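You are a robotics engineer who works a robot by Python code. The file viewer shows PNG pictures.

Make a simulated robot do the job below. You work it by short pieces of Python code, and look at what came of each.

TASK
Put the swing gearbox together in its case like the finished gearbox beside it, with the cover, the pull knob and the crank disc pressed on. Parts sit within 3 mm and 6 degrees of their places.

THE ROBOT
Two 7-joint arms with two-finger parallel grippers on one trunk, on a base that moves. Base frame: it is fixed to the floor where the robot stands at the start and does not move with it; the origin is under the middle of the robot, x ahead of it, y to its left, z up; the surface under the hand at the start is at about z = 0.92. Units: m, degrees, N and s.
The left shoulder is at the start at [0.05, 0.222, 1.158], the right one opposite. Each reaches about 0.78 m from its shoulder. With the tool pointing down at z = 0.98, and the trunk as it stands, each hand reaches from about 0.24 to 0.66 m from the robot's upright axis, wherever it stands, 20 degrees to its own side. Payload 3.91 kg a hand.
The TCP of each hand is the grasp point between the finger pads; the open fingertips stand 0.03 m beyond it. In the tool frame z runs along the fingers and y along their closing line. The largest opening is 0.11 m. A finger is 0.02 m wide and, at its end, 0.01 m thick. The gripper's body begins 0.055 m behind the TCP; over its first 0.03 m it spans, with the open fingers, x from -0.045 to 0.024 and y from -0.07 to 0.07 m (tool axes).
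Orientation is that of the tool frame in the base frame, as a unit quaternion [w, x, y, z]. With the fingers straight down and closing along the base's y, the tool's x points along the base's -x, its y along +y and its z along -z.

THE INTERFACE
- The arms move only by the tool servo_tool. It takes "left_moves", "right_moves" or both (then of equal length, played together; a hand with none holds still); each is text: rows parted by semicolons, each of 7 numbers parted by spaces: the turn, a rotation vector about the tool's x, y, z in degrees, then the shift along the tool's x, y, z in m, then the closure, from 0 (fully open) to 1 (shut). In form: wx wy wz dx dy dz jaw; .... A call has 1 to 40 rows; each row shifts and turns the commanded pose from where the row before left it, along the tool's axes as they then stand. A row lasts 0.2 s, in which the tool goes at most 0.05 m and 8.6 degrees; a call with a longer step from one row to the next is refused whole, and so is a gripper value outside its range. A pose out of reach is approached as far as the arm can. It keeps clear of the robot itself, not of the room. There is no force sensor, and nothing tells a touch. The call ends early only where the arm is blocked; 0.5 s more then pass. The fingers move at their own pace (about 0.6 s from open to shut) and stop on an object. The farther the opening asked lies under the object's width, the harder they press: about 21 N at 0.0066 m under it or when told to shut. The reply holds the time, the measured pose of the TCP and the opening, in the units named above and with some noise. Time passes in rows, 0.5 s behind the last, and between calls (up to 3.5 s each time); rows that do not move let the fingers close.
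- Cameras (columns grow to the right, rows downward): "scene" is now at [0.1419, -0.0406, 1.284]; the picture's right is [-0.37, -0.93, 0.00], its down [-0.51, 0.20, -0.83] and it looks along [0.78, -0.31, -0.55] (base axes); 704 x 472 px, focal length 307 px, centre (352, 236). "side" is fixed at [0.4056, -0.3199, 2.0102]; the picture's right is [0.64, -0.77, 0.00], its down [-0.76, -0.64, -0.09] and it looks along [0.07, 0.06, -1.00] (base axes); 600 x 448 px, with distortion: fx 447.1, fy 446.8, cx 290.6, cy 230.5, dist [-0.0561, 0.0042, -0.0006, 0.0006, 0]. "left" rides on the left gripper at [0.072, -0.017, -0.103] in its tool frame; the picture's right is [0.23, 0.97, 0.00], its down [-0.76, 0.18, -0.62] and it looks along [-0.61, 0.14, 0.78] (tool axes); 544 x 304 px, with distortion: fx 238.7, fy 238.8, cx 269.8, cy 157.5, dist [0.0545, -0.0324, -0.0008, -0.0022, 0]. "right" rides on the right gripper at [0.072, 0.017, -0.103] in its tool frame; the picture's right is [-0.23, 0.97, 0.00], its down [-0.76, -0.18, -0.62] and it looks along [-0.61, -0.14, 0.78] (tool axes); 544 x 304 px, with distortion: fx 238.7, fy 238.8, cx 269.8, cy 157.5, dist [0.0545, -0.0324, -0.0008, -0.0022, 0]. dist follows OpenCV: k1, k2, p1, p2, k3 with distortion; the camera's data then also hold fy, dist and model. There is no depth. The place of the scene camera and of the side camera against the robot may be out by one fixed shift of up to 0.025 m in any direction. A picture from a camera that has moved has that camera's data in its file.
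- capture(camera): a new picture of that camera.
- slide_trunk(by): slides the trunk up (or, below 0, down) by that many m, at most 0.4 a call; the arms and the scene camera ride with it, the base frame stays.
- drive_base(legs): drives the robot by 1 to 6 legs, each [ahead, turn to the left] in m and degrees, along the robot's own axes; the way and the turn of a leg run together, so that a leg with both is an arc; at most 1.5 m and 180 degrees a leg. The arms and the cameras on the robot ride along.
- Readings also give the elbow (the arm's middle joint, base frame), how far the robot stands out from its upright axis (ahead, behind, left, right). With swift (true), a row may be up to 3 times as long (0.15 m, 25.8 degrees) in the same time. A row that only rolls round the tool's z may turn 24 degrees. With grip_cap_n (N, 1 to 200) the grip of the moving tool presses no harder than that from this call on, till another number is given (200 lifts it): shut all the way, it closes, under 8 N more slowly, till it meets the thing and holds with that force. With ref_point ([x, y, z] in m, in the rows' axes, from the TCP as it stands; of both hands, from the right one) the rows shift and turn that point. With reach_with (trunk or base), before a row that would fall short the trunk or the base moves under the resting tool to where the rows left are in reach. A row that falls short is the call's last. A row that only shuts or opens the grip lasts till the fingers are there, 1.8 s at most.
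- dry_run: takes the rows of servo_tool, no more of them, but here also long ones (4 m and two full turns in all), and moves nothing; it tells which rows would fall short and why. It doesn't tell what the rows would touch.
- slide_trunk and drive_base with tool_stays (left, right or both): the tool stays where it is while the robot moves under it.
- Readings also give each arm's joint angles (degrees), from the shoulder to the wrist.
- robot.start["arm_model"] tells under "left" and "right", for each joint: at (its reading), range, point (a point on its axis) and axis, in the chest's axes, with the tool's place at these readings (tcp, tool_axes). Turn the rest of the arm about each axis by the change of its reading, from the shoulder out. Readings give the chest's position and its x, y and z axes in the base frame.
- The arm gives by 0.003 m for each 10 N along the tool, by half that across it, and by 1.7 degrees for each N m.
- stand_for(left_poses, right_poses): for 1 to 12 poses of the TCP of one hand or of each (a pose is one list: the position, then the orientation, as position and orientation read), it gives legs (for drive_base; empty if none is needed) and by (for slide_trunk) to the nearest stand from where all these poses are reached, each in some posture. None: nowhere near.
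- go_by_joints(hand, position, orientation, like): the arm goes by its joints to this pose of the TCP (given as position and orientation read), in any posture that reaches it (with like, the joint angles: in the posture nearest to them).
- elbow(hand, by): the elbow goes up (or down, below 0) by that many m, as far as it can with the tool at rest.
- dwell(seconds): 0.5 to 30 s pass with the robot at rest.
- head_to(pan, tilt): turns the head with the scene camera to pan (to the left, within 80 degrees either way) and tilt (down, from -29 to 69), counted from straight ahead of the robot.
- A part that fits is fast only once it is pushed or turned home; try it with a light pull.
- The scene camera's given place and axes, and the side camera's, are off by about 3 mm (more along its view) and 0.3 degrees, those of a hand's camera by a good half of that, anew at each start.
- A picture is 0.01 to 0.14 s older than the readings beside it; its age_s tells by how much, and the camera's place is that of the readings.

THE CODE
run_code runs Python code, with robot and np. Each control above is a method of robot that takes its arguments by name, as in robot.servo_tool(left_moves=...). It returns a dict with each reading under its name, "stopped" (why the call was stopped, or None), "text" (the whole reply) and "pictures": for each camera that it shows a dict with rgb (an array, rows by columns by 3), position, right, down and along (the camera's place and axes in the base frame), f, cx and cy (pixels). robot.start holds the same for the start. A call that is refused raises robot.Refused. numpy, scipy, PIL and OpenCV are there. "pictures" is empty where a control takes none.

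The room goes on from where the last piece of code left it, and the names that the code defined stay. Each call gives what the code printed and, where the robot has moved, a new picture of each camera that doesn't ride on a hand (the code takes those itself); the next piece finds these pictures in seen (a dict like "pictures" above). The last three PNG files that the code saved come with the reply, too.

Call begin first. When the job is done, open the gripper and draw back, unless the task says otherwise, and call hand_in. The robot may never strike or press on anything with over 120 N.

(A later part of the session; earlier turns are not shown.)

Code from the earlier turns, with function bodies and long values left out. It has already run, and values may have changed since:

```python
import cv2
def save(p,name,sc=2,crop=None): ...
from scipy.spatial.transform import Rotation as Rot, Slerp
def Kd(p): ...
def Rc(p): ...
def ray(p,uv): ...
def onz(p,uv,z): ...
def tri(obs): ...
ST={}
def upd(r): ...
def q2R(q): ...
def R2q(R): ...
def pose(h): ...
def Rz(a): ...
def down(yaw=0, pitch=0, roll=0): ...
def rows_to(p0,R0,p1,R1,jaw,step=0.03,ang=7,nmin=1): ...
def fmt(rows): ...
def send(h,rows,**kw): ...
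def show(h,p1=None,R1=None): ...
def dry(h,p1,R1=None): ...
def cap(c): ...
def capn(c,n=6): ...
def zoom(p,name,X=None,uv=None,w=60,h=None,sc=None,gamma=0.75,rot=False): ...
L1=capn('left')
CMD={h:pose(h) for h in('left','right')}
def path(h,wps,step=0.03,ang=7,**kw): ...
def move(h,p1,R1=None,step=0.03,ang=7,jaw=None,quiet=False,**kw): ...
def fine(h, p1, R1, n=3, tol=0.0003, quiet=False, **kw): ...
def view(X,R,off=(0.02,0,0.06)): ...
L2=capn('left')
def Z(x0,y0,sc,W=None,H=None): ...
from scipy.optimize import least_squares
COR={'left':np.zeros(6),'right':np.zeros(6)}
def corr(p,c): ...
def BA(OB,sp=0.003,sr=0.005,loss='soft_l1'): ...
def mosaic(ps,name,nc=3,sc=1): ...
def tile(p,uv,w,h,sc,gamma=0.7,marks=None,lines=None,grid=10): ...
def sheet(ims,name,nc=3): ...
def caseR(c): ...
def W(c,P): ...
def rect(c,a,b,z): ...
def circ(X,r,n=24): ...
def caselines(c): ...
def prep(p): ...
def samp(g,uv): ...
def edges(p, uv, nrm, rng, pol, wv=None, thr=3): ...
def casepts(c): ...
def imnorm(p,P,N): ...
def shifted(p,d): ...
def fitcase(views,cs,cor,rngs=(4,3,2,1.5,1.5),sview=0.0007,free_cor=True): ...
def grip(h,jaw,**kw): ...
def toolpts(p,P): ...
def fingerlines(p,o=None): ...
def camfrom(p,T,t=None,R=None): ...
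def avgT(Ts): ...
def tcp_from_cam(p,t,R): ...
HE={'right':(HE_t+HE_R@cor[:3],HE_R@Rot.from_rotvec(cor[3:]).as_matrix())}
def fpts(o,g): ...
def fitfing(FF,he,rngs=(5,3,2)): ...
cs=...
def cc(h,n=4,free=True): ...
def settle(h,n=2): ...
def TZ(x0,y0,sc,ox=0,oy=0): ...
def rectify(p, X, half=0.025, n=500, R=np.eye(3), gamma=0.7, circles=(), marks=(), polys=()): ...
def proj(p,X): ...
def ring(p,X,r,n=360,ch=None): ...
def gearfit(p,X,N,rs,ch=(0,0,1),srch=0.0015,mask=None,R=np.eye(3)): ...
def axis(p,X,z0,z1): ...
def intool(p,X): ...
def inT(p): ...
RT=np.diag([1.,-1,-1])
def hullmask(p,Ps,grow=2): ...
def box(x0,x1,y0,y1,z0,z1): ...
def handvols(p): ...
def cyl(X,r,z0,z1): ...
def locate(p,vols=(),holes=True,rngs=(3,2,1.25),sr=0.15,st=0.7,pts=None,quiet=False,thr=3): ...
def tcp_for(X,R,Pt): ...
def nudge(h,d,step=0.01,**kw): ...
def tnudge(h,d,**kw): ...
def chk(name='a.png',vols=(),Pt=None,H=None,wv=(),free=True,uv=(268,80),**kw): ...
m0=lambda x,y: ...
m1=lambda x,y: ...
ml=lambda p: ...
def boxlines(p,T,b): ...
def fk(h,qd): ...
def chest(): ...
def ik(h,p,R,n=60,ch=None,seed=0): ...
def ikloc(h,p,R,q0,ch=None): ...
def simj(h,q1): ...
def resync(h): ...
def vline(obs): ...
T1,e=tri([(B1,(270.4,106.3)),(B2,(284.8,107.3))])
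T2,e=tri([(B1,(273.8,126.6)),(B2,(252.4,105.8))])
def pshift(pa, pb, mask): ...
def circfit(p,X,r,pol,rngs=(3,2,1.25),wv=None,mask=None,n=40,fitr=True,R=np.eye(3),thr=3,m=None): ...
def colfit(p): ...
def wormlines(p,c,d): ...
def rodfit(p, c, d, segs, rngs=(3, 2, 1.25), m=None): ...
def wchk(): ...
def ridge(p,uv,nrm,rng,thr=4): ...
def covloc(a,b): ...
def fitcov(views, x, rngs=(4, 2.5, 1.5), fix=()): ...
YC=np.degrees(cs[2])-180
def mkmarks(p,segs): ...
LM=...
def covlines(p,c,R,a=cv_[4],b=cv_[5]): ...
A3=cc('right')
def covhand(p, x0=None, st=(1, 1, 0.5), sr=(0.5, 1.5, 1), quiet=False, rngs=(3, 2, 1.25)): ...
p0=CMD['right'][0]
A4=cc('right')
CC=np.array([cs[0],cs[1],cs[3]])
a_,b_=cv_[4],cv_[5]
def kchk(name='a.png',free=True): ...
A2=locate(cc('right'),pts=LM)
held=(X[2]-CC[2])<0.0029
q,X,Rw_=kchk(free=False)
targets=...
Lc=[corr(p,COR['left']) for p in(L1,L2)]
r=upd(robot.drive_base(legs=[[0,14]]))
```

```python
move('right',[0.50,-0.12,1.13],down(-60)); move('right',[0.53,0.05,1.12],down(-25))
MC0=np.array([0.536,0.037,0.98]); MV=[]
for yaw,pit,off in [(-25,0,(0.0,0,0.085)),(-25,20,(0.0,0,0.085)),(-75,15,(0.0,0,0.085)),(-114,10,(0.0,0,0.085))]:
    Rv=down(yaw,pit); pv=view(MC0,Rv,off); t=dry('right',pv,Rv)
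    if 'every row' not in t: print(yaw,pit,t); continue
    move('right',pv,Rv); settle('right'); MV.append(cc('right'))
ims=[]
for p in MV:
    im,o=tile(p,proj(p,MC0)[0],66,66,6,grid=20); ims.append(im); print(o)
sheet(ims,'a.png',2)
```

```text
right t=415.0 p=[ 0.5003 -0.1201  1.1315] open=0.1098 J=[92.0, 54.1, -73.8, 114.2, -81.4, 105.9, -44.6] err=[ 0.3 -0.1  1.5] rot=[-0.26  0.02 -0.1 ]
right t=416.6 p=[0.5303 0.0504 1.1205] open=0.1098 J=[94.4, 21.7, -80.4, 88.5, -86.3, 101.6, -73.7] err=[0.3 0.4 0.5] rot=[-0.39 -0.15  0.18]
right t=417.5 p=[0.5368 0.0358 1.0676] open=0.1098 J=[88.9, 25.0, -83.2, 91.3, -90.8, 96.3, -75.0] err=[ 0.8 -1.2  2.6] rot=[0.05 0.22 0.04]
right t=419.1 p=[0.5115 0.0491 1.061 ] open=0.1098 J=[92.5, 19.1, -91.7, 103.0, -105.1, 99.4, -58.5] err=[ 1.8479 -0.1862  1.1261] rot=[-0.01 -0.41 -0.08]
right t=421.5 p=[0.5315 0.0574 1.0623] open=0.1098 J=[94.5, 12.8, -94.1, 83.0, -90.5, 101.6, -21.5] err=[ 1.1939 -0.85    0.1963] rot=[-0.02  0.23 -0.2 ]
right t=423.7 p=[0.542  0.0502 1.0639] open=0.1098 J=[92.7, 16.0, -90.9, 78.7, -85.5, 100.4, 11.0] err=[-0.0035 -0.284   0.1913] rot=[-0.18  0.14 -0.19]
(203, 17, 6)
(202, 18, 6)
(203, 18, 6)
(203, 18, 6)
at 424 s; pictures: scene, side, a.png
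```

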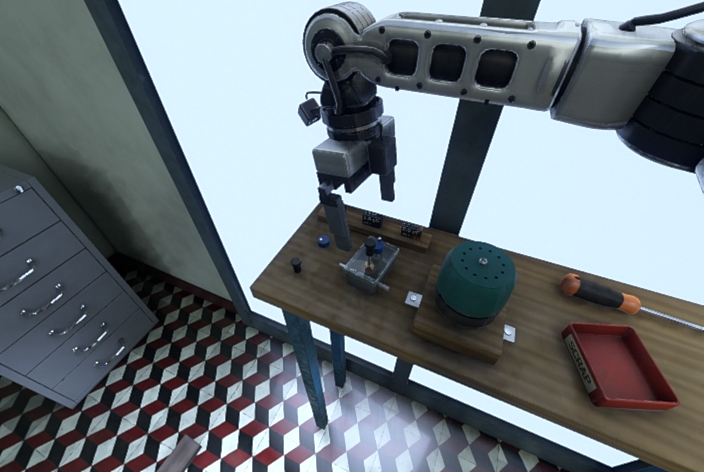

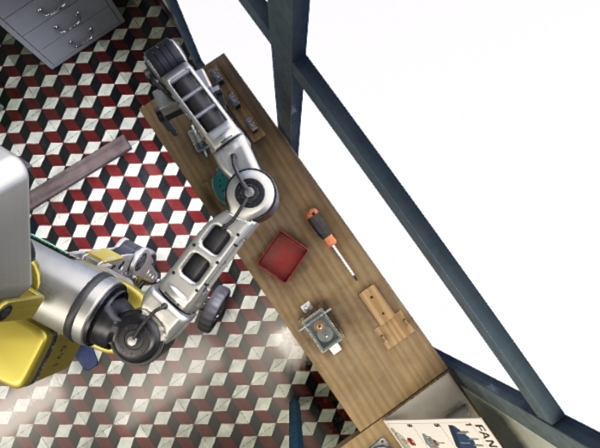

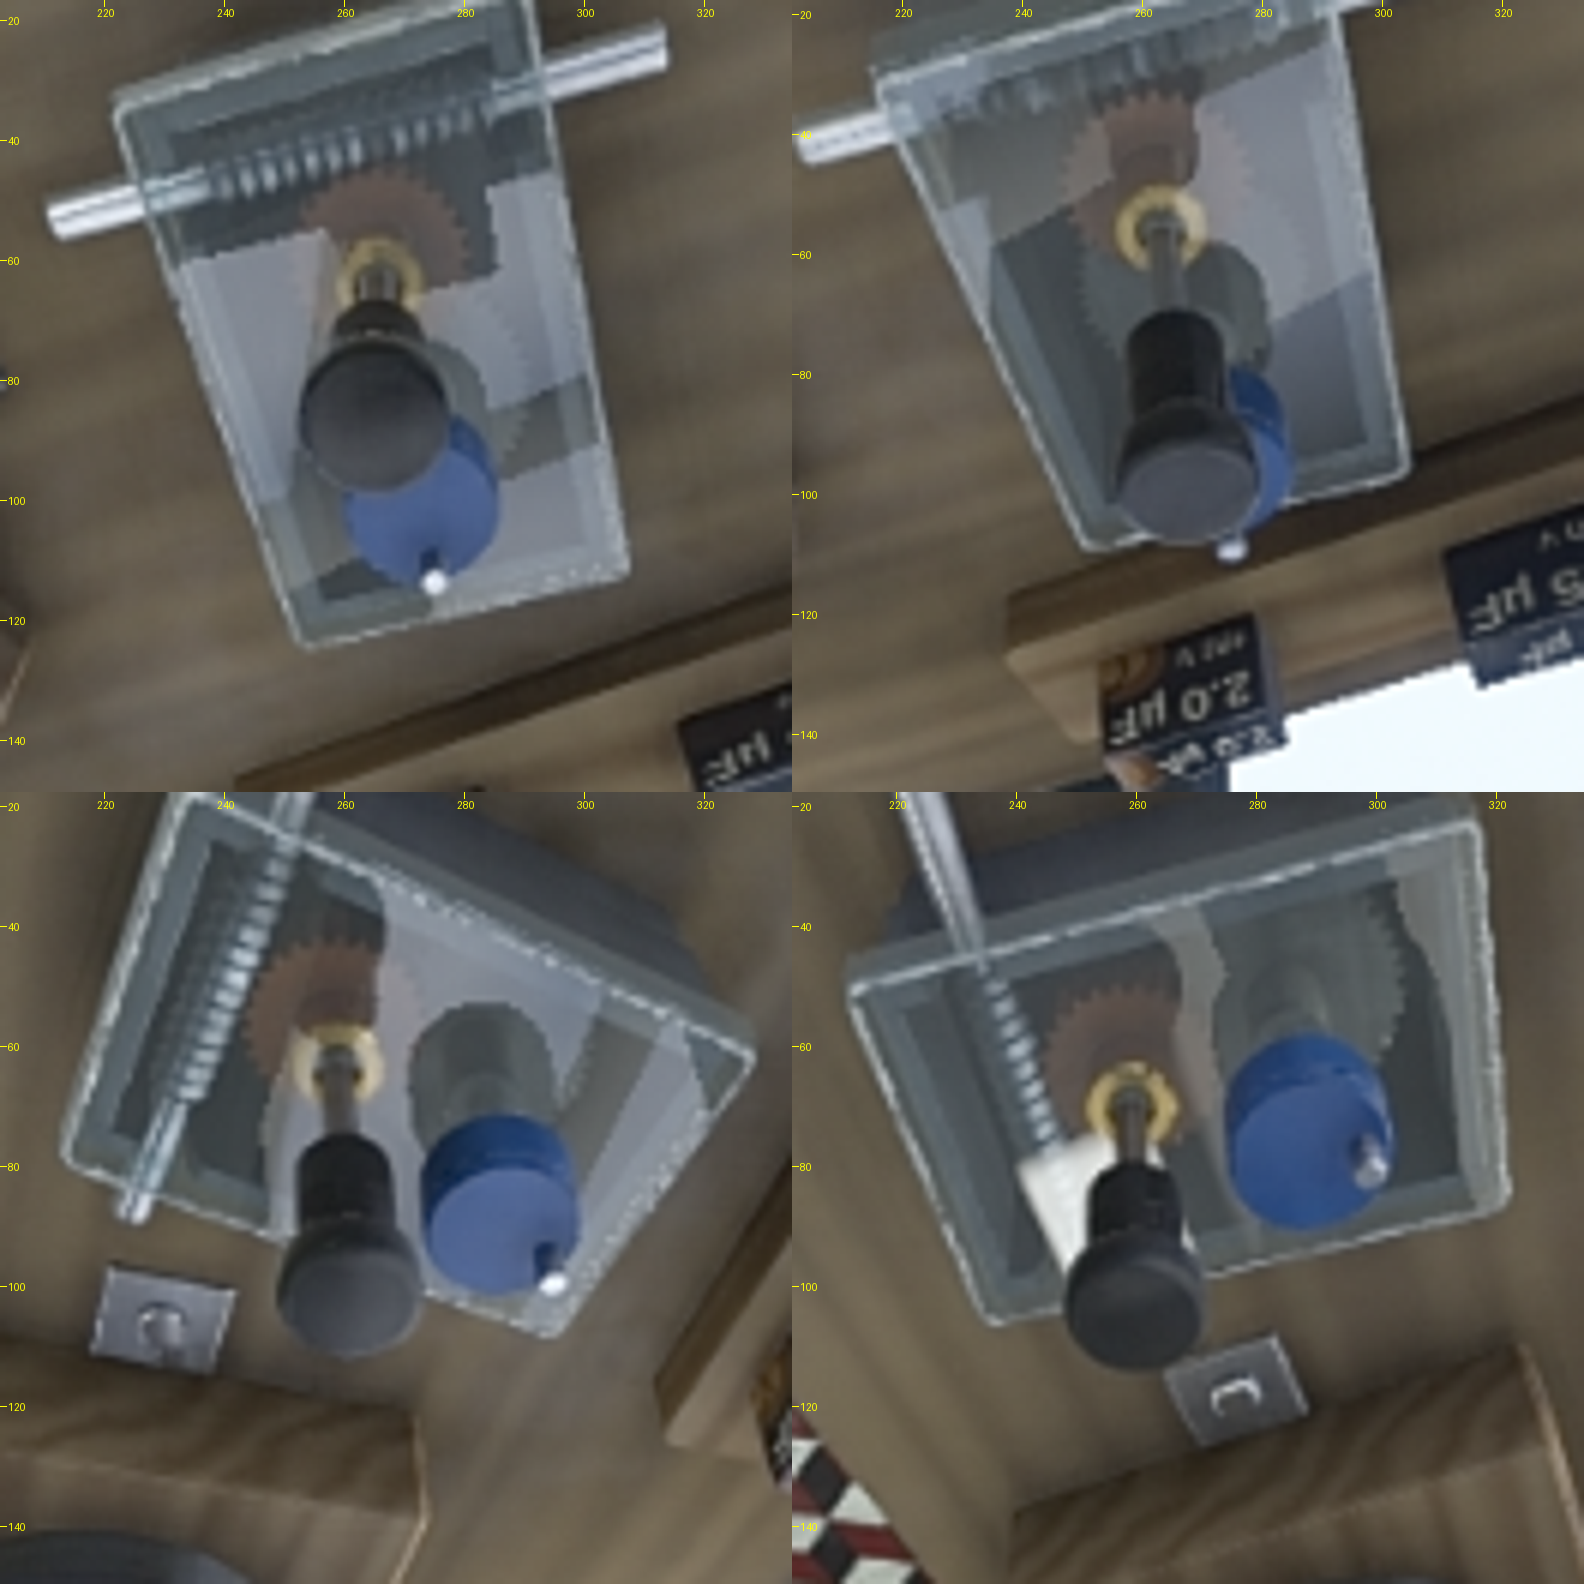

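```python
mc,mcam=fitcov(MV,[0.5365,0.0365,0.962,np.radians(-24.5),a_,b_],rngs=(5,3,2,1.5))
Rm=Rz(np.degrees(mc[3])); ml_=lambda X:((np.array(X)-mc[:3])@Rm*1000).round(2)
w0=TZ(203,17,6);w1=TZ(202,18,6,792);w2=TZ(203,18,6,0,792);w3=TZ(203,18,6,792,792)
for k,o in dict(knob=[w0(374,424),w1(1187,494),w2(350,1305),w3(1135,1315)],disc=[w0(422,510),None,w2(502,1232),w3(1310,1157)],pin=[w0(434,581),w1(1232,551),w2(553,1284),w3(1371,1171)],collar=[w0(378,281),w1(1162,227),w2(339,1068),w3(1133,1105)],wormA=[w0(55,222),w1(803,152),w2(134,1213),None],wormB=[w0(665,48),None,None,None]).items():
    ob=[(p,u) for p,u in zip(mcam,o) if u is not None]
    if len(ob)>1: X_,e=tri(ob); print(k,ml_(X_),np.array(e).ravel())
    else: print(k,ml_(onz(*ob[0],mc[2]-0.0177)))
def mcirc(p,s,z,r): return proj(p,circ(mc[:3]+Rm@[s,0,z],r,40))
sheet([tile(p,proj(p,MC0+[0,0,0.005])[0],40,40,10,lines=[mcirc(p,cs[8],0.045,0.009),mcirc(p,cs[8],0.020,0.007),mcirc(p,cs[9],0.020,0.0115),mcirc(p,cs[9],0.009,0.0115)],gamma=0.5)[0] for p in mcam[2:]],'a.png',2)
move('right',[0.54,0.11,1.07],down(-70))
KV=[]
for X0,yaw,pit,off in [([0.52,0.165,0.93],-70,0,(0.0,0,0.09)),([0.54,0.155,0.93],-15,20,(0.0,0,0.09)),([0.59,0.128,0.93],-15,20,(0.0,0,0.09)),([0.59,0.128,0.93],-60,5,(0.0,0,0.11))]:
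    Rv=down(yaw,pit); pv=view(X0,Rv,off); pv[2]=max(pv[2],1.045); t=dry('right',pv,Rv)
    if 'every row' not in t: print(yaw,pit,t); continue
    move('right',pv,Rv); settle('right'); KV.append(cc('right'))
ims=[]
for X0 in([0.52,0.165,0.935],[0.59,0.128,0.93]):
  for p in KV:
    im,o=tile(p,proj(p,X0)[0],25,25,8,gamma=0.5); ims.append(im); print(o)
sheet(ims,'b.png',len(KV))
```

```text
cover [0.5381 0.0355 0.9592] -23.67 [41.3217 27.2819] med 0.13 n 313
knob [-10.04   0.05  45.45] [-0.1  0.2  0.3 -0.  -0.2 -0.5  0.2  0.4]
disc [13.96  0.21 19.77] [-0.   0.3 -0.1 -0.3 -0.1  0.1]
pin [21.35  0.09 26.66] [ 0.1  0.1  0.   0.1  0.  -0.5  0.1  0.5]
collar [-9.84  0.05 -4.72] [ 0.1  0.8 -0.2  0.2 -0.4 -0.7 -0.2  0.1]
wormA [-26.03 -45.16 -17.56] [ 0.   0.4  0.2 -0.3 -0.2  0. ]
wormB [-26.44  45.31 -17.7 ]
right t=426.0 p=[0.5408 0.1101 1.0689] open=0.1098 J=[92.0, 11.0, -87.5, 76.4, -88.7, 93.3, -30.8] err=[ 0.8  0.1 -1.1] rot=[0.   0.   0.11]
right t=427.1 p=[0.5198 0.166  1.0459] open=0.1098 J=[89.8, 0.6, -89.1, 68.0, -90.5, 90.9, -28.6] err=[-0.2  1.   0.9] rot=[-0.19  0.13 -0.05]
right t=429.8 p=[0.51   0.1639 1.0458] open=0.1098 J=[95.8, -1.3, -98.5, 80.8, -102.0, 89.7, -68.6] err=[-0.2671  0.9331  0.8   ] rot=[-0.08 -0.21  0.05]
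right t=431.2 p=[0.5613 0.1344 1.0447] open=0.1098 J=[95.5, 3.7, -99.1, 77.2, -102.4, 87.1, -76.7] err=[ 1.0329 -1.5669 -0.3   ] rot=[-0.05 -0.32 -0.17]
right t=433.6 p=[0.586  0.1348 1.0457] open=0.1098 J=[91.4, -0.3, -92.2, 54.7, -91.5, 92.1, -51.5] err=[ 0.7936 -1.5027  0.7   ] rot=[-0.04  0.01  0.45]
(243, 48, 8)
(240, 11, 8)
(241, -86, 8)
(163, -31, 8)
(308, 91, 8)
(241, 79, 8)
(241, 32, 8)
(244, 45, 8)
at 434 s; pictures: scene, side, a.png, b.png
```

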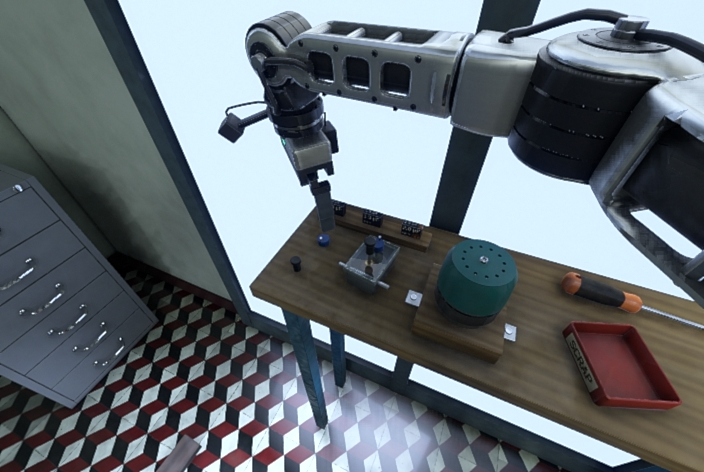

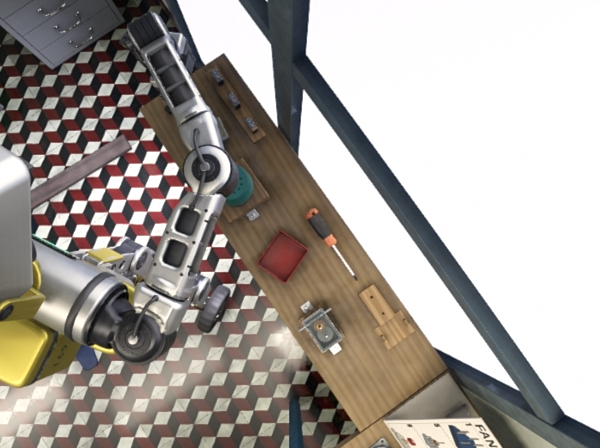

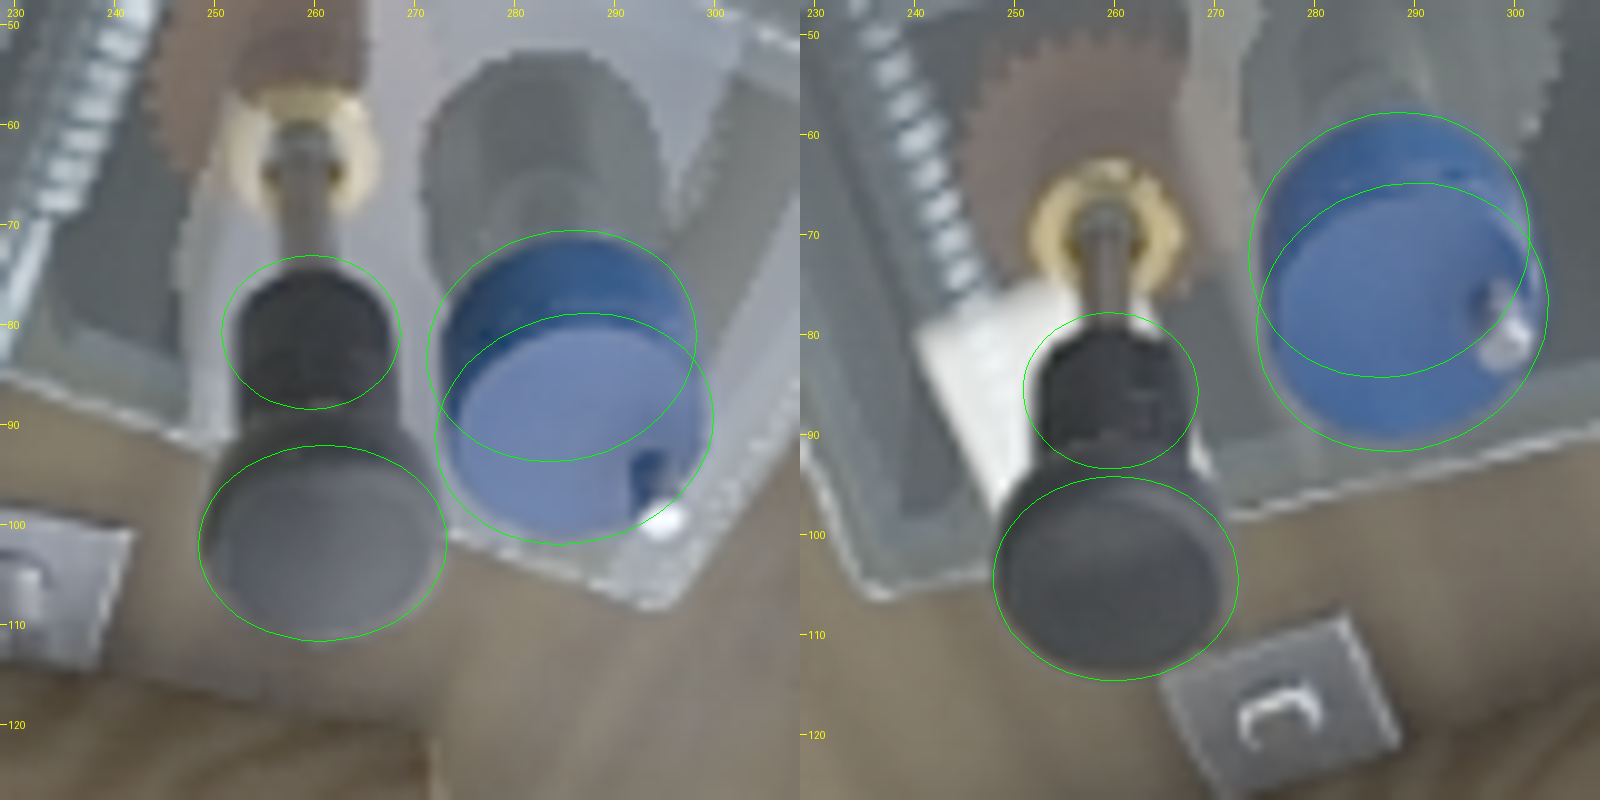

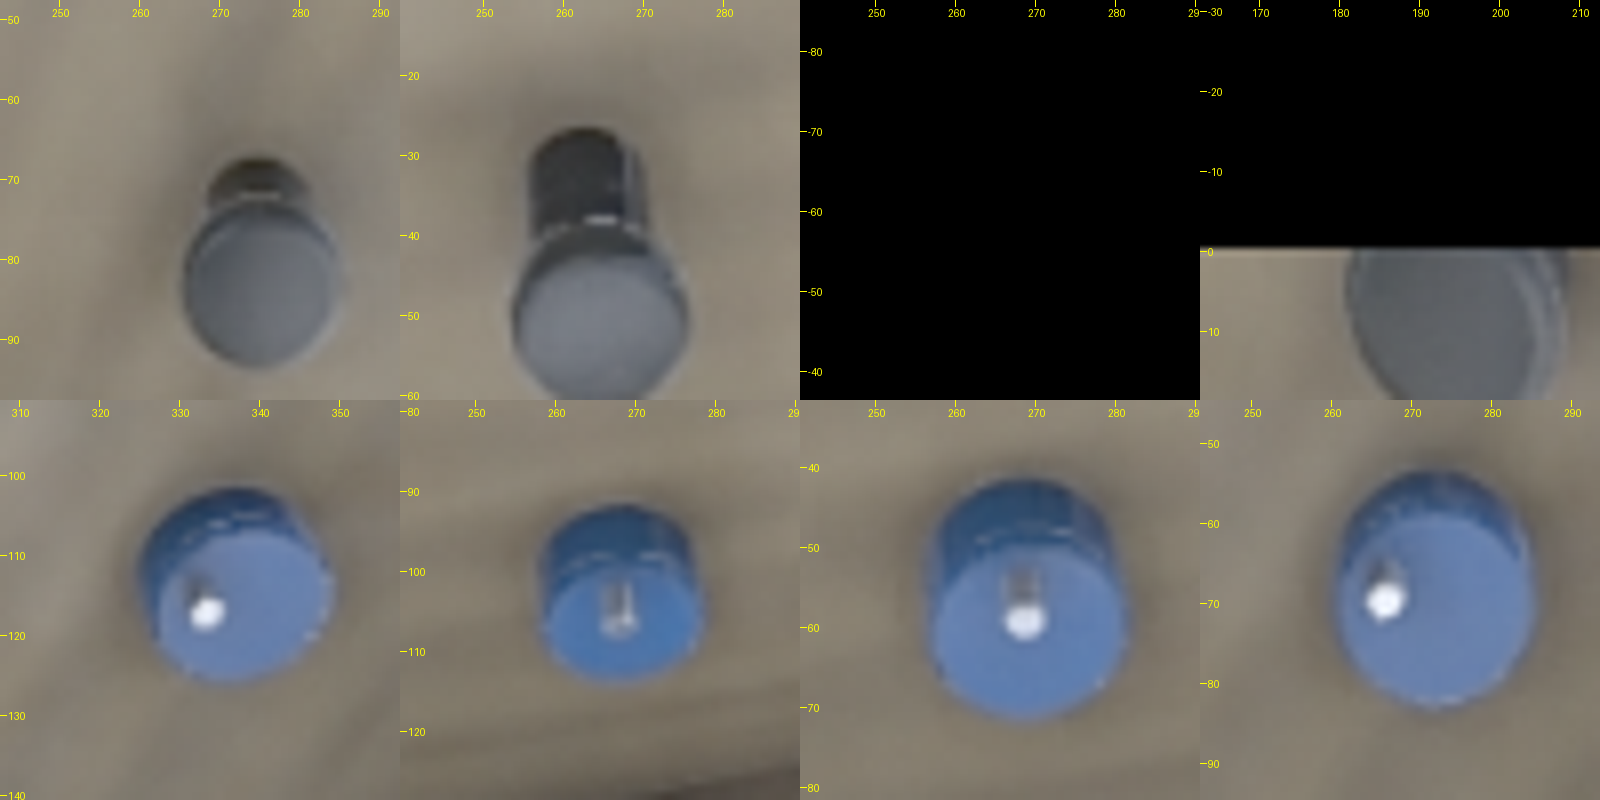

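```python
k0=TZ(243,48,8);k1=TZ(240,11,8,400); d0=TZ(308,91,8,0,400);d1=TZ(241,79,8,400,400);d2=TZ(241,32,8,800,400);d3=TZ(244,45,8,1200,400)
Xk,e=tri([(KV[0],k0(260,294)),(KV[1],k1(602,331))]); print('knob',Xk,e)
Xd,e=tri([(KV[0],d0(246,606)),(KV[1],d1(626,623)),(KV[2],d2(1029,632)),(KV[3],d3(1436,610))]); print('disc',Xd,e)
Xpin,e=tri([(KV[0],d0(207,613)),(KV[1],d1(620,625)),(KV[2],d2(1025,622)),(KV[3],d3(1386,601))]); print('pin',Xpin,(Xpin-Xd)*1000,np.degrees(np.arctan2(*(Xpin-Xd)[1::-1])),e)
Rn=down(-60)
move('right',[Xk[0],Xk[1],1.04],Rn,jaw=0.68); move('right',[Xk[0],Xk[1],0.99],Rn); settle('right')
def revpts(p,X,prof,R=np.eye(3),n=72):
    # outline of a turned part (convex hull of its profile circles), as picture points with normals
    t=np.arange(n)*2*np.pi/n; U_=np.c_[np.cos(t),np.sin(t),0*t]
    P=np.vstack([np.array([0,0,z])+r*U_ for z,r in prof]); uv=proj(p,P@R.T+X)
    idx=cv2.convexHull(uv.astype(np.float32),returnPoints=False).ravel()
    return P[idx],uv[idx]
KH=[(0,0.0078),(-0.001,0.0086),(-0.005,0.0086)]; KS=[(-0.008,0.006),(-0.026,0.006)]
def revlines(p,X,profs,R=np.eye(3)):
    L=[]
    for pr in profs: uv=revpts(p,X,pr,R)[1]; L.append(np.vstack([uv,uv[:1]]))
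    return L
A1=cc('right')
sheet([tile(p,proj(p,Xk-[0,0,0.01])[0],25,25,10,gamma=0.5,lines=revlines(p,Xk,[KH,KS]))[0] for p in(KV[0],KV[1],A1)],'a.png')
```

```text
knob [0.5263 0.1599 0.9438] [array([-0.1, -0.6]), array([-0.5,  0.5])]
disc [0.5944 0.129  0.9309] [array([-0.9, -0.3]), array([-0.4,  0.4]), array([0.2, 0.2]), array([ 0.7, -0.3])]
pin [0.5876 0.1312 0.938 ] [-6.7543  2.1716  7.1129] 162.17693291049335 [array([-0.4, -0.2]), array([-0.3,  0.6]), array([ 0. , -0.3]), array([ 0.5, -0.2])]
right t=435.2 p=[0.5254 0.1611 1.0397] open=0.0348 J=[90.0, 1.5, -90.4, 68.3, -90.2, 89.8, -39.3] err=[-0.9255  1.1878 -0.3   ] rot=[-0.17 -0.3  -0.  ]
right t=436.0 p=[0.5264 0.1599 0.9898] open=0.0348 J=[85.3, 0.9, -93.4, 66.8, -93.3, 85.2, -39.9] err=[ 0.0745 -0.0122 -0.2   ] rot=[-0.33 -0.34 -0.  ]
at 437 s; pictures: scene, side, a.png
```

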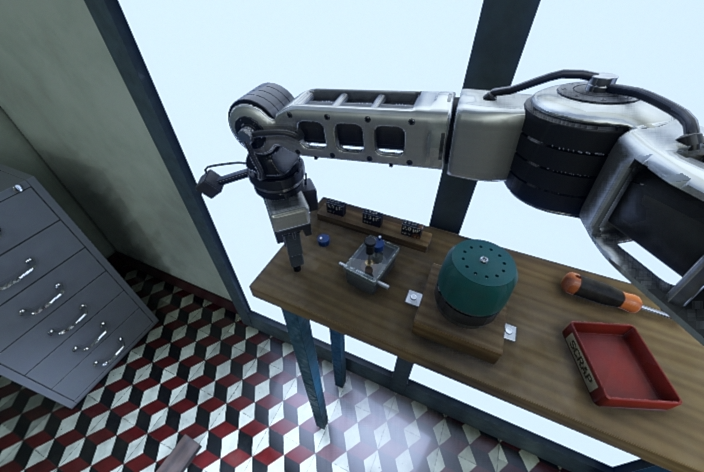

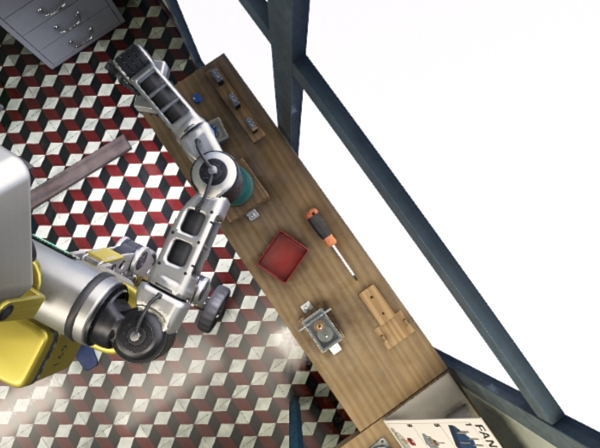

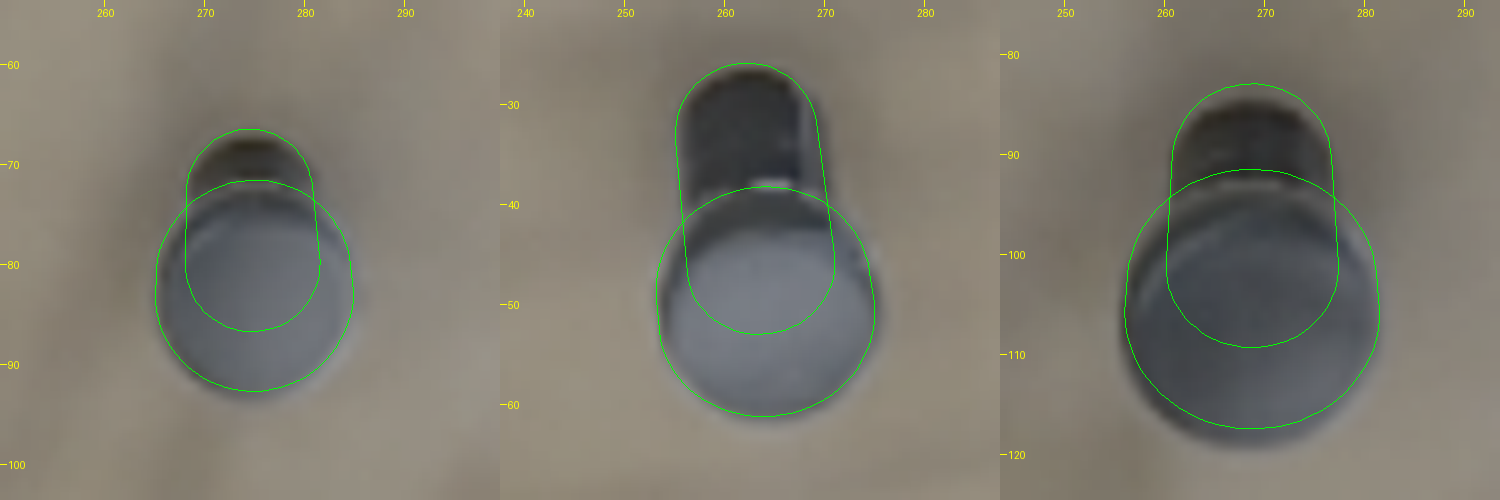

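```python
def outline(p,X,profs,R=np.eye(3),n=48):
    # returns a list of (profile id, circle id a, angle, circle id b, mix) samples, their pixels and normals
    t=np.arange(n)*2*np.pi/n; out=[];hulls=[]
    for k,pr in enumerate(profs):
        P=np.array([[r*np.cos(a),r*np.sin(a),z] for z,r in pr for a in t]); uv=proj(p,P@R.T+X)
        idx=cv2.convexHull(uv.astype(np.float32),returnPoints=False).ravel(); hulls.append(uv[idx].astype(np.float32)); cen=uv[idx].mean(0)
        for i,j in zip(idx,np.roll(idx,-1)):
            d=uv[j]-uv[i]; L=np.linalg.norm(d)
            if L<1e-3: continue
            nn=np.array([d[1],-d[0]])/L; nn*=np.sign(nn@(uv[i]-cen)); m=max(1,int(L/1.3))
            for f in(np.arange(m)+.5)/m: out.append((k,i//n,t[i%n],j//n,t[j%n],f,*(uv[i]+f*d),*nn))
    out=np.array(out); keep=[all(cv2.pointPolygonTest(h,(float(o[6]),float(o[7])),True)<-1.5 for k,h in enumerate(hulls) if k!=o[0]) for o in out]
    return out[keep]
def outpts(S_,profs):
    za=np.array([profs[int(o[0])][int(o[1])] for o in S_]); zb=np.array([profs[int(o[0])][int(o[3])] for o in S_])
    A=np.c_[za[:,1]*np.cos(S_[:,2]),za[:,1]*np.sin(S_[:,2]),za[:,0]]; B=np.c_[zb[:,1]*np.cos(S_[:,4]),zb[:,1]*np.sin(S_[:,4]),zb[:,0]]
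    return A+(B-A)*S_[:,5:6]
def revfit(views,f,x0,sig,pol=1,wv=None,R=np.eye(3),rngs=(3,2,1.25),sview=0.0004,quiet=False,masks=None):
    # f(x)->(X,profs)
    nv=len(views); nx=len(x0); x=np.r_[x0,np.zeros(3*nv)]
    ms=masks or [hullmask(p,handvols(p),1) for p in views]
    for rng in rngs:
        E=[]
        for i,p in enumerate(views):
            prep(p); q=shifted(p,x[nx+3*i:nx+3*i+3]); S_=outline(q,*f(x),R); e,ok,b=edges(q,S_[:,6:8],S_[:,8:10],rng,pol,wv,thr=3)
            iu=S_[:,6:8].round().astype(int); ok&=ms[i][iu[:,1].clip(0,303),iu[:,0].clip(0,543)]==0; E.append((S_[ok],e[ok]))
        def res(x):
            X,pr=f(x); r=np.concatenate([((proj(shifted(p,x[nx+3*i:nx+3*i+3]),outpts(S_,pr)@R.T+X)-e)*S_[:,8:10]).sum(1) for i,(p,(S_,e)) in enumerate(zip(views,E))])
            return np.r_[np.sign(r)*0.4*np.sqrt(np.log1p((r/0.4)**2)),(x[:nx]-x0)/sig*0.4,x[nx:]/(sview if nv>1 else 1e-6)*0.4]
        s=least_squares(res,x,x_scale=0.001); x=s.x
    if not quiet: print('rev',(x[:nx]*1000).round(2),'n',len(s.fun)-len(x),'med',np.median(abs(s.fun)).round(2))
    return x[:nx]
def kprof(h,rh,rs): return [[(h,rh-0.001),(h-0.001,rh),(h-0.005,rh)],[(h-0.008,rs),(0,rs)]]
fk_=lambda x:(np.array([x[0],x[1],x[2]]),kprof(*x[3:6]))
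xk=revfit([KV[0],KV[1],A1],fk_,np.array([Xk[0],Xk[1],0.92,0.026,0.0088,0.006]),np.array([5,5,0.4,3,1,1])*1e-3,pol=1,wv=(1,0,-0.3))
sheet([tile(p,proj(p,Xk-[0,0,0.01])[0],25,25,10,gamma=0.5,lines=revlines(p,*fk_(xk)))[0] for p in(KV[0],KV[1],A1)],'a.png')
```

```text
rev [526.26 159.89 919.99  25.34   8.61   6.22] n 190 med 0.13
at 437 s; pictures: a.png
```

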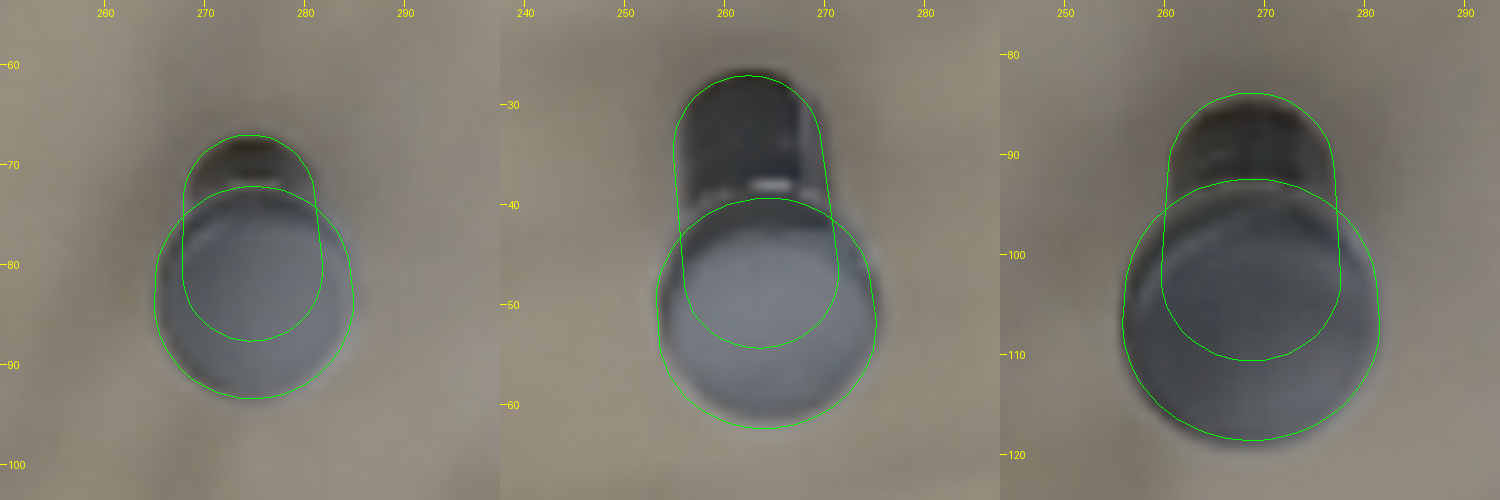

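```python
KP=kprof(*xk[3:6]); Kb=xk[:3].copy()
def kloc(p):
    x=revfit([p],lambda x:(np.r_[x,0.92],KP),Kb[:2],np.array([5e-3,5e-3]),pol=1,wv=(1,0,-0.3),quiet=True); return np.r_[x,0.92]
e=intool(A1,kloc(A1)); print(e*1000)
tnudge('right',[e[0],e[1],e[2]-0.0433],step=0.008)
A2=cc('right'); e=intool(A2,kloc(A2)); print(e*1000)
if abs(e[1])>0.0005:
    tnudge('right',[0,e[1]*0.7,0]); A2=cc('right'); e=intool(A2,kloc(A2)); print(e*1000)
Nt=e.copy()
grip('right',0.81); grip('right',1.0,grip_cap_n=25)
A3=cc('right')
def khand(p,pol=1,wv=(1,0,-0.3),quiet=False):
    q=inT(p); prep(p); q['g']=p['g']
    x=revfit([q],lambda x:(np.r_[x,Nt[2]],KP),np.array([Nt[0],0]),np.array([3e-3,0.5e-3]),pol=pol,wv=wv,R=RT,quiet=quiet); return np.r_[x,Nt[2]]
N3=khand(A3)
p0=CMD['right'][0]
path('right',[(p0+[0,0,0.01],None,0.005),(p0+[0,0,0.05],None,0.02)]); settle('right')
A4=cc('right'); N4=khand(A4)
sheet([tile(p,(268,118),28,28,9,gamma=0.5,lines=revlines(inT(p),n_,KP,RT))[0] for p,n_ in((A2,Nt),(A3,N3),(A4,N4))],'a.png')
```

```text
Traceback (most recent call last):
  File "code92", line 5, in <module>
    e=intool(A1,kloc(A1)); print(e*1000)
                ~~~~^^^^
  File "code92", line 4, in kloc
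    x=revfit([p],lambda x:(np.r_[x,0.92],KP),Kb[:2],np.array([5e-3,5e-3]),pol=1,wv=(1,0,-0.3),quiet=True); return np.r_[x,0.92]
  File "code91", line 26, in revfit
    prep(p); q=shifted(p,x[nx+3*i:nx+3*i+3]); S_=outline(q,*f(x),R); e,ok,b=edges(q,S_[:,6:8],S_[:,8:10],rng,pol,wv,thr=3)
                                                 ~~~~~~~^^^^^^^^^^^
  File "code91", line 6, in outline
    P=np.array([[r*np.cos(a),r*np.sin(a),z] for z,r in pr for a in t]); uv=proj(p,P@R.T+X)
                                                                                  ~~~~~^~
ValueError: operands could not be broadcast together with shapes (144,3) (6,)
at 437 s; pictures: none, as the robot has not moved
```

```python
def kloc(p):
    x=revfit([p],lambda x:(np.r_[x[:2],0.92],KP),Kb[:2],np.array([5e-3,5e-3]),pol=1,wv=(1,0,-0.3),quiet=True); return np.r_[x,0.92]
def khand(p,pol=1,wv=(1,0,-0.3),quiet=False):
    q=inT(p); prep(p); q['g']=p['g']
    x=revfit([q],lambda x:(np.r_[x[:2],Nt[2]],KP),np.array([Nt[0],0]),np.array([3e-3,0.5e-3]),pol=pol,wv=wv,R=RT,quiet=quiet); return np.r_[x,Nt[2]]
e=intool(A1,kloc(A1)); print(e*1000)
tnudge('right',[e[0],e[1],e[2]-0.0433],step=0.008)
A2=cc('right'); e=intool(A2,kloc(A2)); print(e*1000)
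if abs(e[1])>0.0005:
    tnudge('right',[0,e[1]*0.7,0]); A2=cc('right'); e=intool(A2,kloc(A2)); print(e*1000)
Nt=e.copy()
grip('right',0.81); grip('right',1.0,grip_cap_n=25)
A3=cc('right'); N3=khand(A3)
p0=CMD['right'][0]
path('right',[(p0+[0,0,0.01],None,0.005),(p0+[0,0,0.05],None,0.02)]); settle('right')
A4=cc('right'); N4=khand(A4)
sheet([tile(p,(268,118),28,28,9,gamma=0.5,lines=revlines(inT(p),n_,KP,RT))[0] for p,n_ in((A2,Nt),(A3,N3),(A4,N4))],'a.png')
```

```text
[-0.2204 -0.2914 70.2667]
[ 0.7667  0.2854 43.7763]
right opening 0.0209
right opening 0.0165
rev [0.62 0.04] n 34 med 0.12
rev [ 0.66 -0.06] n 34 med 0.09
at 442 s; pictures: scene, side, a.png
```

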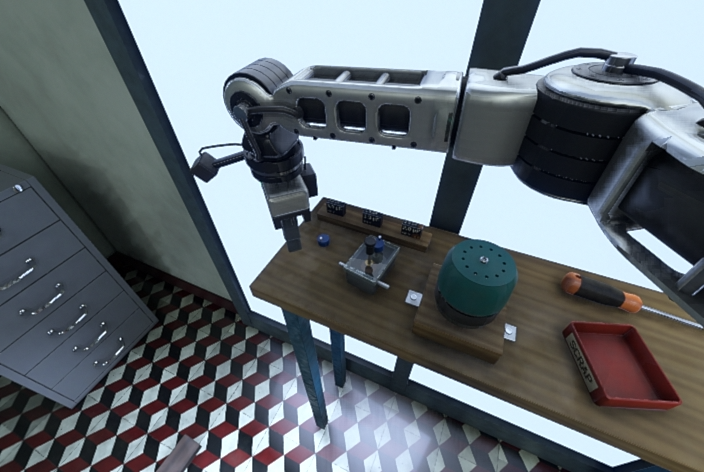

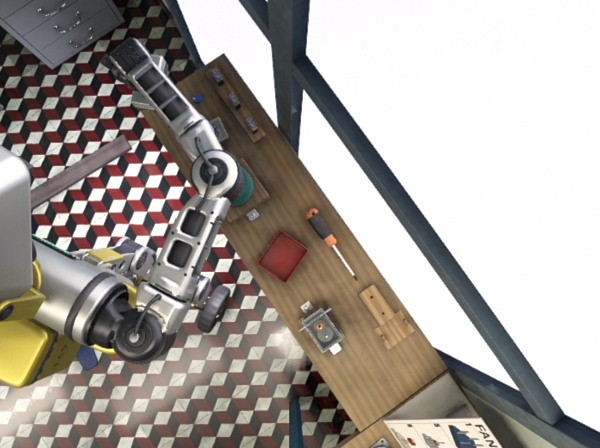

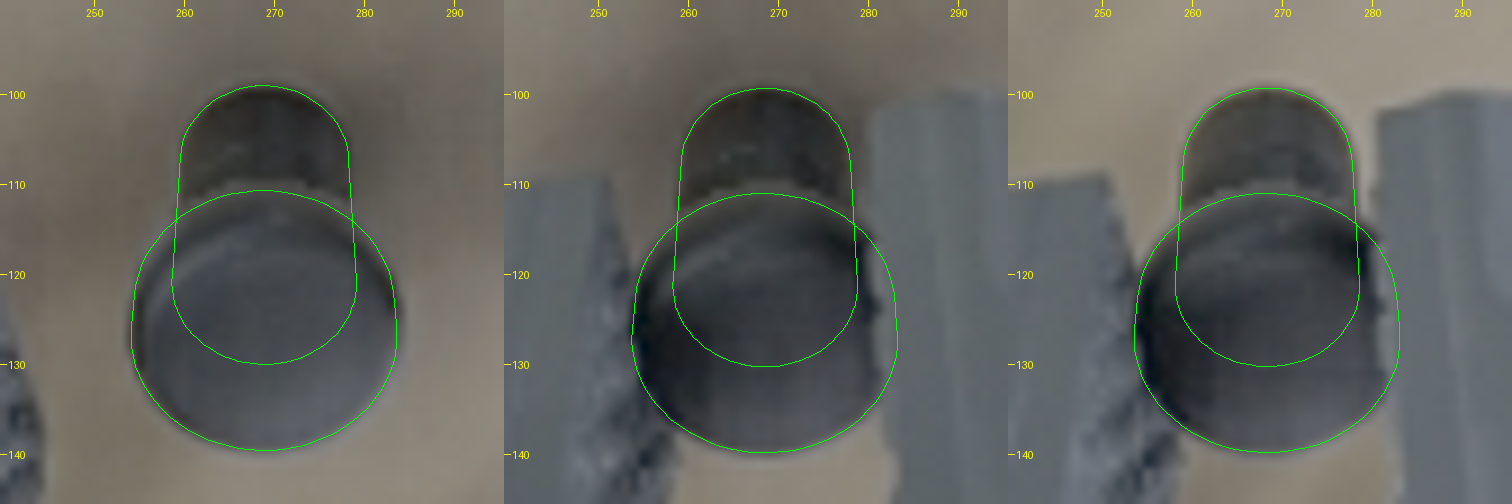

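```python
Nt=np.array([0.00065,0.0,Nt[2]])
path('right',[([Kb[0],Kb[1],1.13],None,0.025)])
move('right',[0.50,-0.12,1.14],down(-75),step=0.025); robot.head_to(pan=-65,tilt=45)
move('right',[0.40,-0.38,1.12],down(-100),step=0.025)
CVc=np.array([0.35792,-0.4653,0.98168]); CVR=Rz(-105.22)
def locate2(p,vols=(),rngs=(4,2.5,1.25),sr=0.15,st=1.0,quiet=False):
    prep(p); m=hullmask(p,handvols(p)+list(vols),3); P,N=covloc(a_,b_); P=P@CVR.T+CVc; N=N@CVR.T
    def cam(x):
        dR=Rot.from_rotvec(x[3:]).as_matrix(); piv=p['tcp'][0]-[0,0,0.05]
        T=(piv+dR@(p['tcp'][0]-piv)+x[:3],dR@p['tcp'][1]); q=camfrom(p,T,*HE[p['hand']]); q['tcp']=T; return q
    x=np.zeros(6)
    for rng in rngs:
        q=cam(x); uv,n=imnorm(q,P,N); e,ok=ridge(q,uv,n,rng); iu=uv.round().astype(int); ok&=m[iu[:,1].clip(0,303),iu[:,0].clip(0,543)]==0
        def res(x):
            r=(((proj(cam(x),P)-e)*n).sum(1))[ok]; f=0.4 if rng<3 else 1.0
            return np.r_[np.sign(r)*f*np.sqrt(np.log1p((r/f)**2)),x[:3]*1000/st*0.5,np.degrees(x[3:])/sr*0.5]
        s=least_squares(res,x,x_scale=0.001); x=s.x
    if not quiet: print('locate2: n',ok.sum(),'med',np.median(abs(s.fun[:-6])).round(3),'shift mm',x[:3]*1000,'rot',np.degrees(x[3:]))
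    q=cam(x); q['used']=e[ok]; return q
Rn=down(-105); move('right',tcp_for([T1[0],T1[1],1.04],Rn,Nt),Rn,step=0.02); settle('right')
nv_=[cyl(Nt,0.009,Nt[2]-0.026,Nt[2])]
q=locate2(cc('right',6),[toolpts(A4,v)*0+toolpts(dict(tcp=CMD['right']),v) for v in nv_]); khand(q,pol=0)
print(proj(q,[T1,T2]),(toolpts(q,Nt)[0]-T1)*1000)
tile(q,(268,85),60,60,7,marks=np.vstack([q['used'],proj(q,[T1,T2])]),lines=revlines(inT(q),Nt,KP,RT))[0].save('a.png')
tile(q,(268,95),16,16,24,marks=proj(q,[T1,T2]),gamma=1,grid=5)[0].save('b.png')
```

```text
right t=446.4 p=[ 0.499  -0.1207  1.1405] open=0.0165 J=[97.4, 55.1, -79.3, 114.2, -79.0, 103.3, -30.4] err=[-1.  -0.7  0.5] rot=[0.16 0.02 0.11]
right t=450.9 p=[ 0.3999 -0.3809  1.1199] open=0.0165 J=[94.7, 111.4, -75.5, 126.3, -79.9, 106.3, -49.9] err=[-0.1 -0.9 -0.1] rot=[-0.06  0.25 -0.14]
right t=452.2 p=[ 0.3612 -0.4573  1.0836] open=0.0165 J=[86.0, 126.7, -78.7, 121.9, -83.7, 95.4, -65.6] err=[ 0.602  -0.7627 -0.1763] rot=[-0.04 -0.32  0.21]
locate2: n 53 med 0.13 shift mm [0.7905 0.2362 0.3783] rot [-0.0092 -0.0094  0.0001]
rev [0.56 0.14] n 34 med 0.18
[[267.514   89.9615]
 [273.4971 110.1312]] [ 0.7212 -0.3004 29.5668]
at 453 s; pictures: scene, side, a.png, b.png
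```

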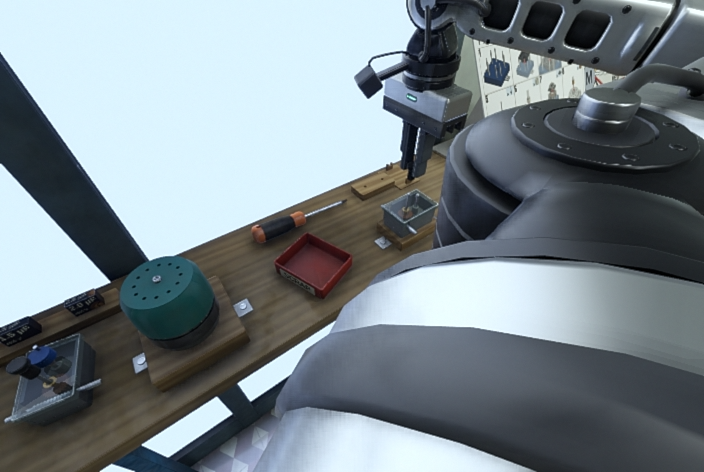

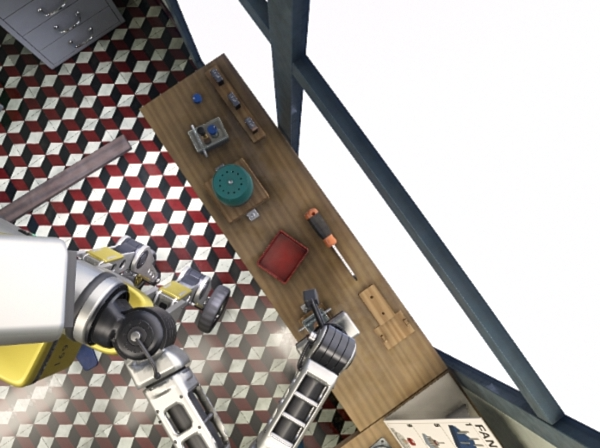

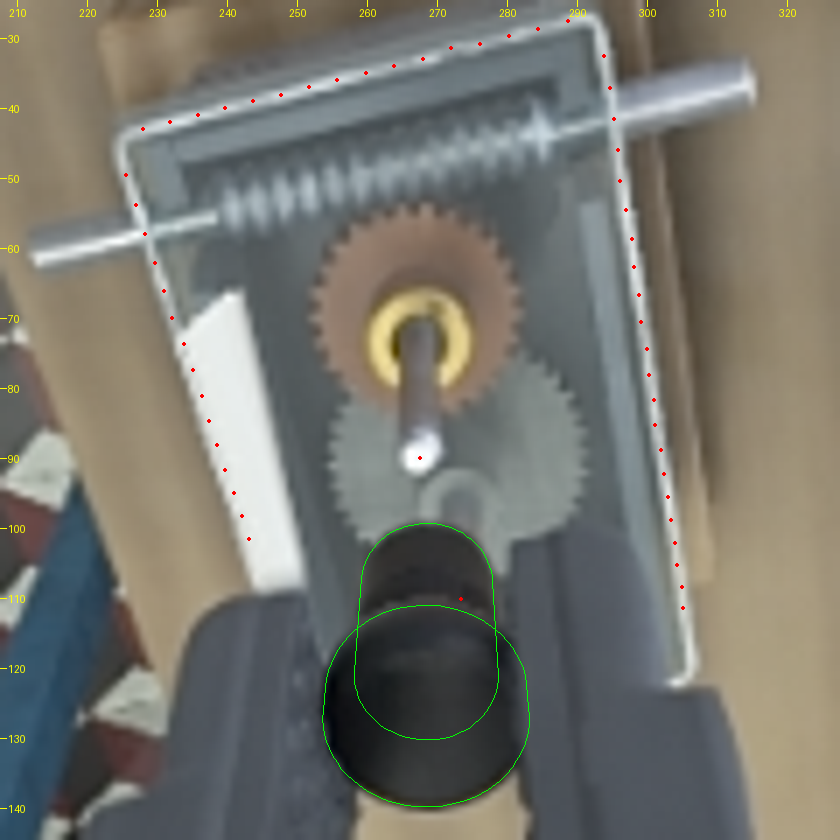

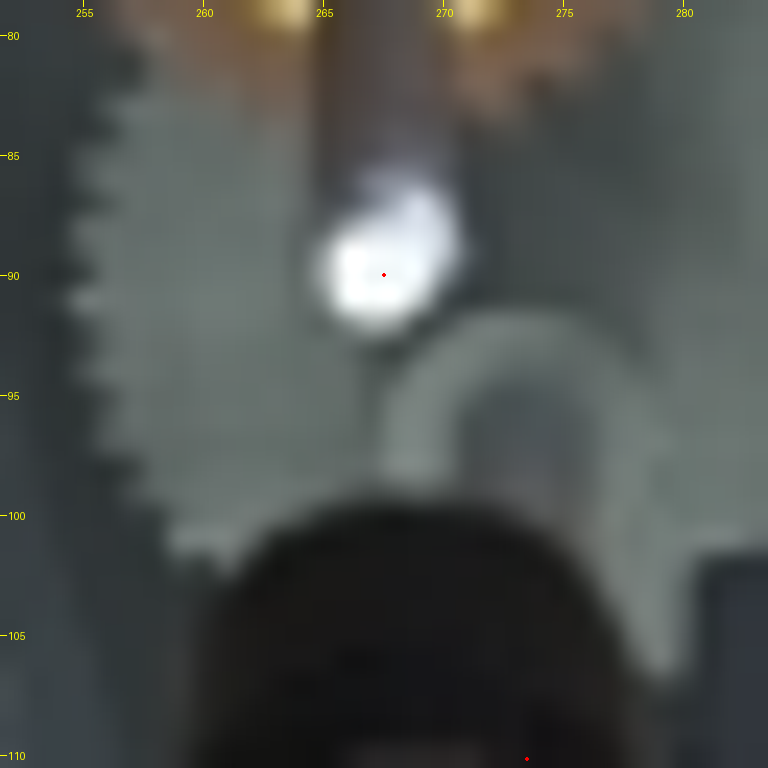

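```python
def nchk(free=True):
    p=cc('right',6,free=free); q=locate2(p,[toolpts(p,v) for v in nv_],quiet=True); n_=khand(p,pol=0,quiet=True); X=toolpts(q,Nt)[0]
    print('off',((X-T1)*1000).round(2),'top over cover',round((X[2]+xk[3]-CVc[2])*1000,2),'in tool',(n_[:2]*1000).round(2),'z-cmd',round((q['tcp'][0][2]-CMD['right'][0][2])*1000,2),'read-cmd',round((p['raw'][0][0][2]+p['raw'][1][0][2])*500-CMD['right'][0][2]*1000,2),'tilt',np.degrees(q['tcp'][1][:2,2]).round(2))
    tile(q,(268,95),55,55,7,marks=q['used'],lines=revlines(inT(q),Nt,KP,RT))[0].save('a.png'); return q,X,n_
X=toolpts(q,Nt)[0]
for k,zt in enumerate((1.0155,1.014,1.013,1.0115,1.0095,1.0075,1.0055,1.0035)):
    e=(T1[:2]-X[:2]); e=e*0.55 if (np.linalg.norm(e)>0.0003 and k<5) else e*0
    nudge('right',np.r_[e,zt-X[2]],step=0.008 if k==0 else 0.002); q,X,n_=nchk()
    if q['tcp'][0][2]-CMD['right'][0][2]>0.002 or np.linalg.norm(n_-Nt)>0.0007: break
```

```text
off [-0.16 -0.29  4.54] top over cover 59.19 in tool [ 0.62 -0.08] z-cmd 0.59 read-cmd 0.42 tilt [ 0.1  -0.07]
off [-0.1  -0.26  3.12] top over cover 57.77 in tool [ 0.64 -0.08] z-cmd 0.7 read-cmd 0.76 tilt [ 0.09 -0.07]
off [-0.15 -0.33  1.79] top over cover 56.44 in tool [ 0.64 -0.08] z-cmd 0.48 read-cmd -0.2 tilt [ 0.13 -0.04]
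off [-0.16 -0.39  0.68] top over cover 55.33 in tool [ 0.64 -0.08] z-cmd 0.66 read-cmd 0.88 tilt [ 0.12 -0.05]
off [ 0.28 -0.   -1.82] top over cover 52.83 in tool [ 0.66 -0.07] z-cmd 0.33 read-cmd 0.96 tilt [ 0.12 -0.03]
off [ 0.22  0.01 -3.86] top over cover 50.79 in tool [ 0.69 -0.06] z-cmd -0.04 read-cmd 0.37 tilt [ 0.08 -0.05]
off [ 0.26 -0.01 -5.61] top over cover 49.04 in tool [ 0.62 -0.08] z-cmd -0.16 read-cmd -0.85 tilt [ 0.07 -0.04]
off [ 0.31  0.01 -7.41] top over cover 47.24 in tool [ 0.65 -0.09] z-cmd -0.08 read-cmd -0.67 tilt [ 0.05 -0.01]
at 462 s; pictures: scene, side, a.png
```

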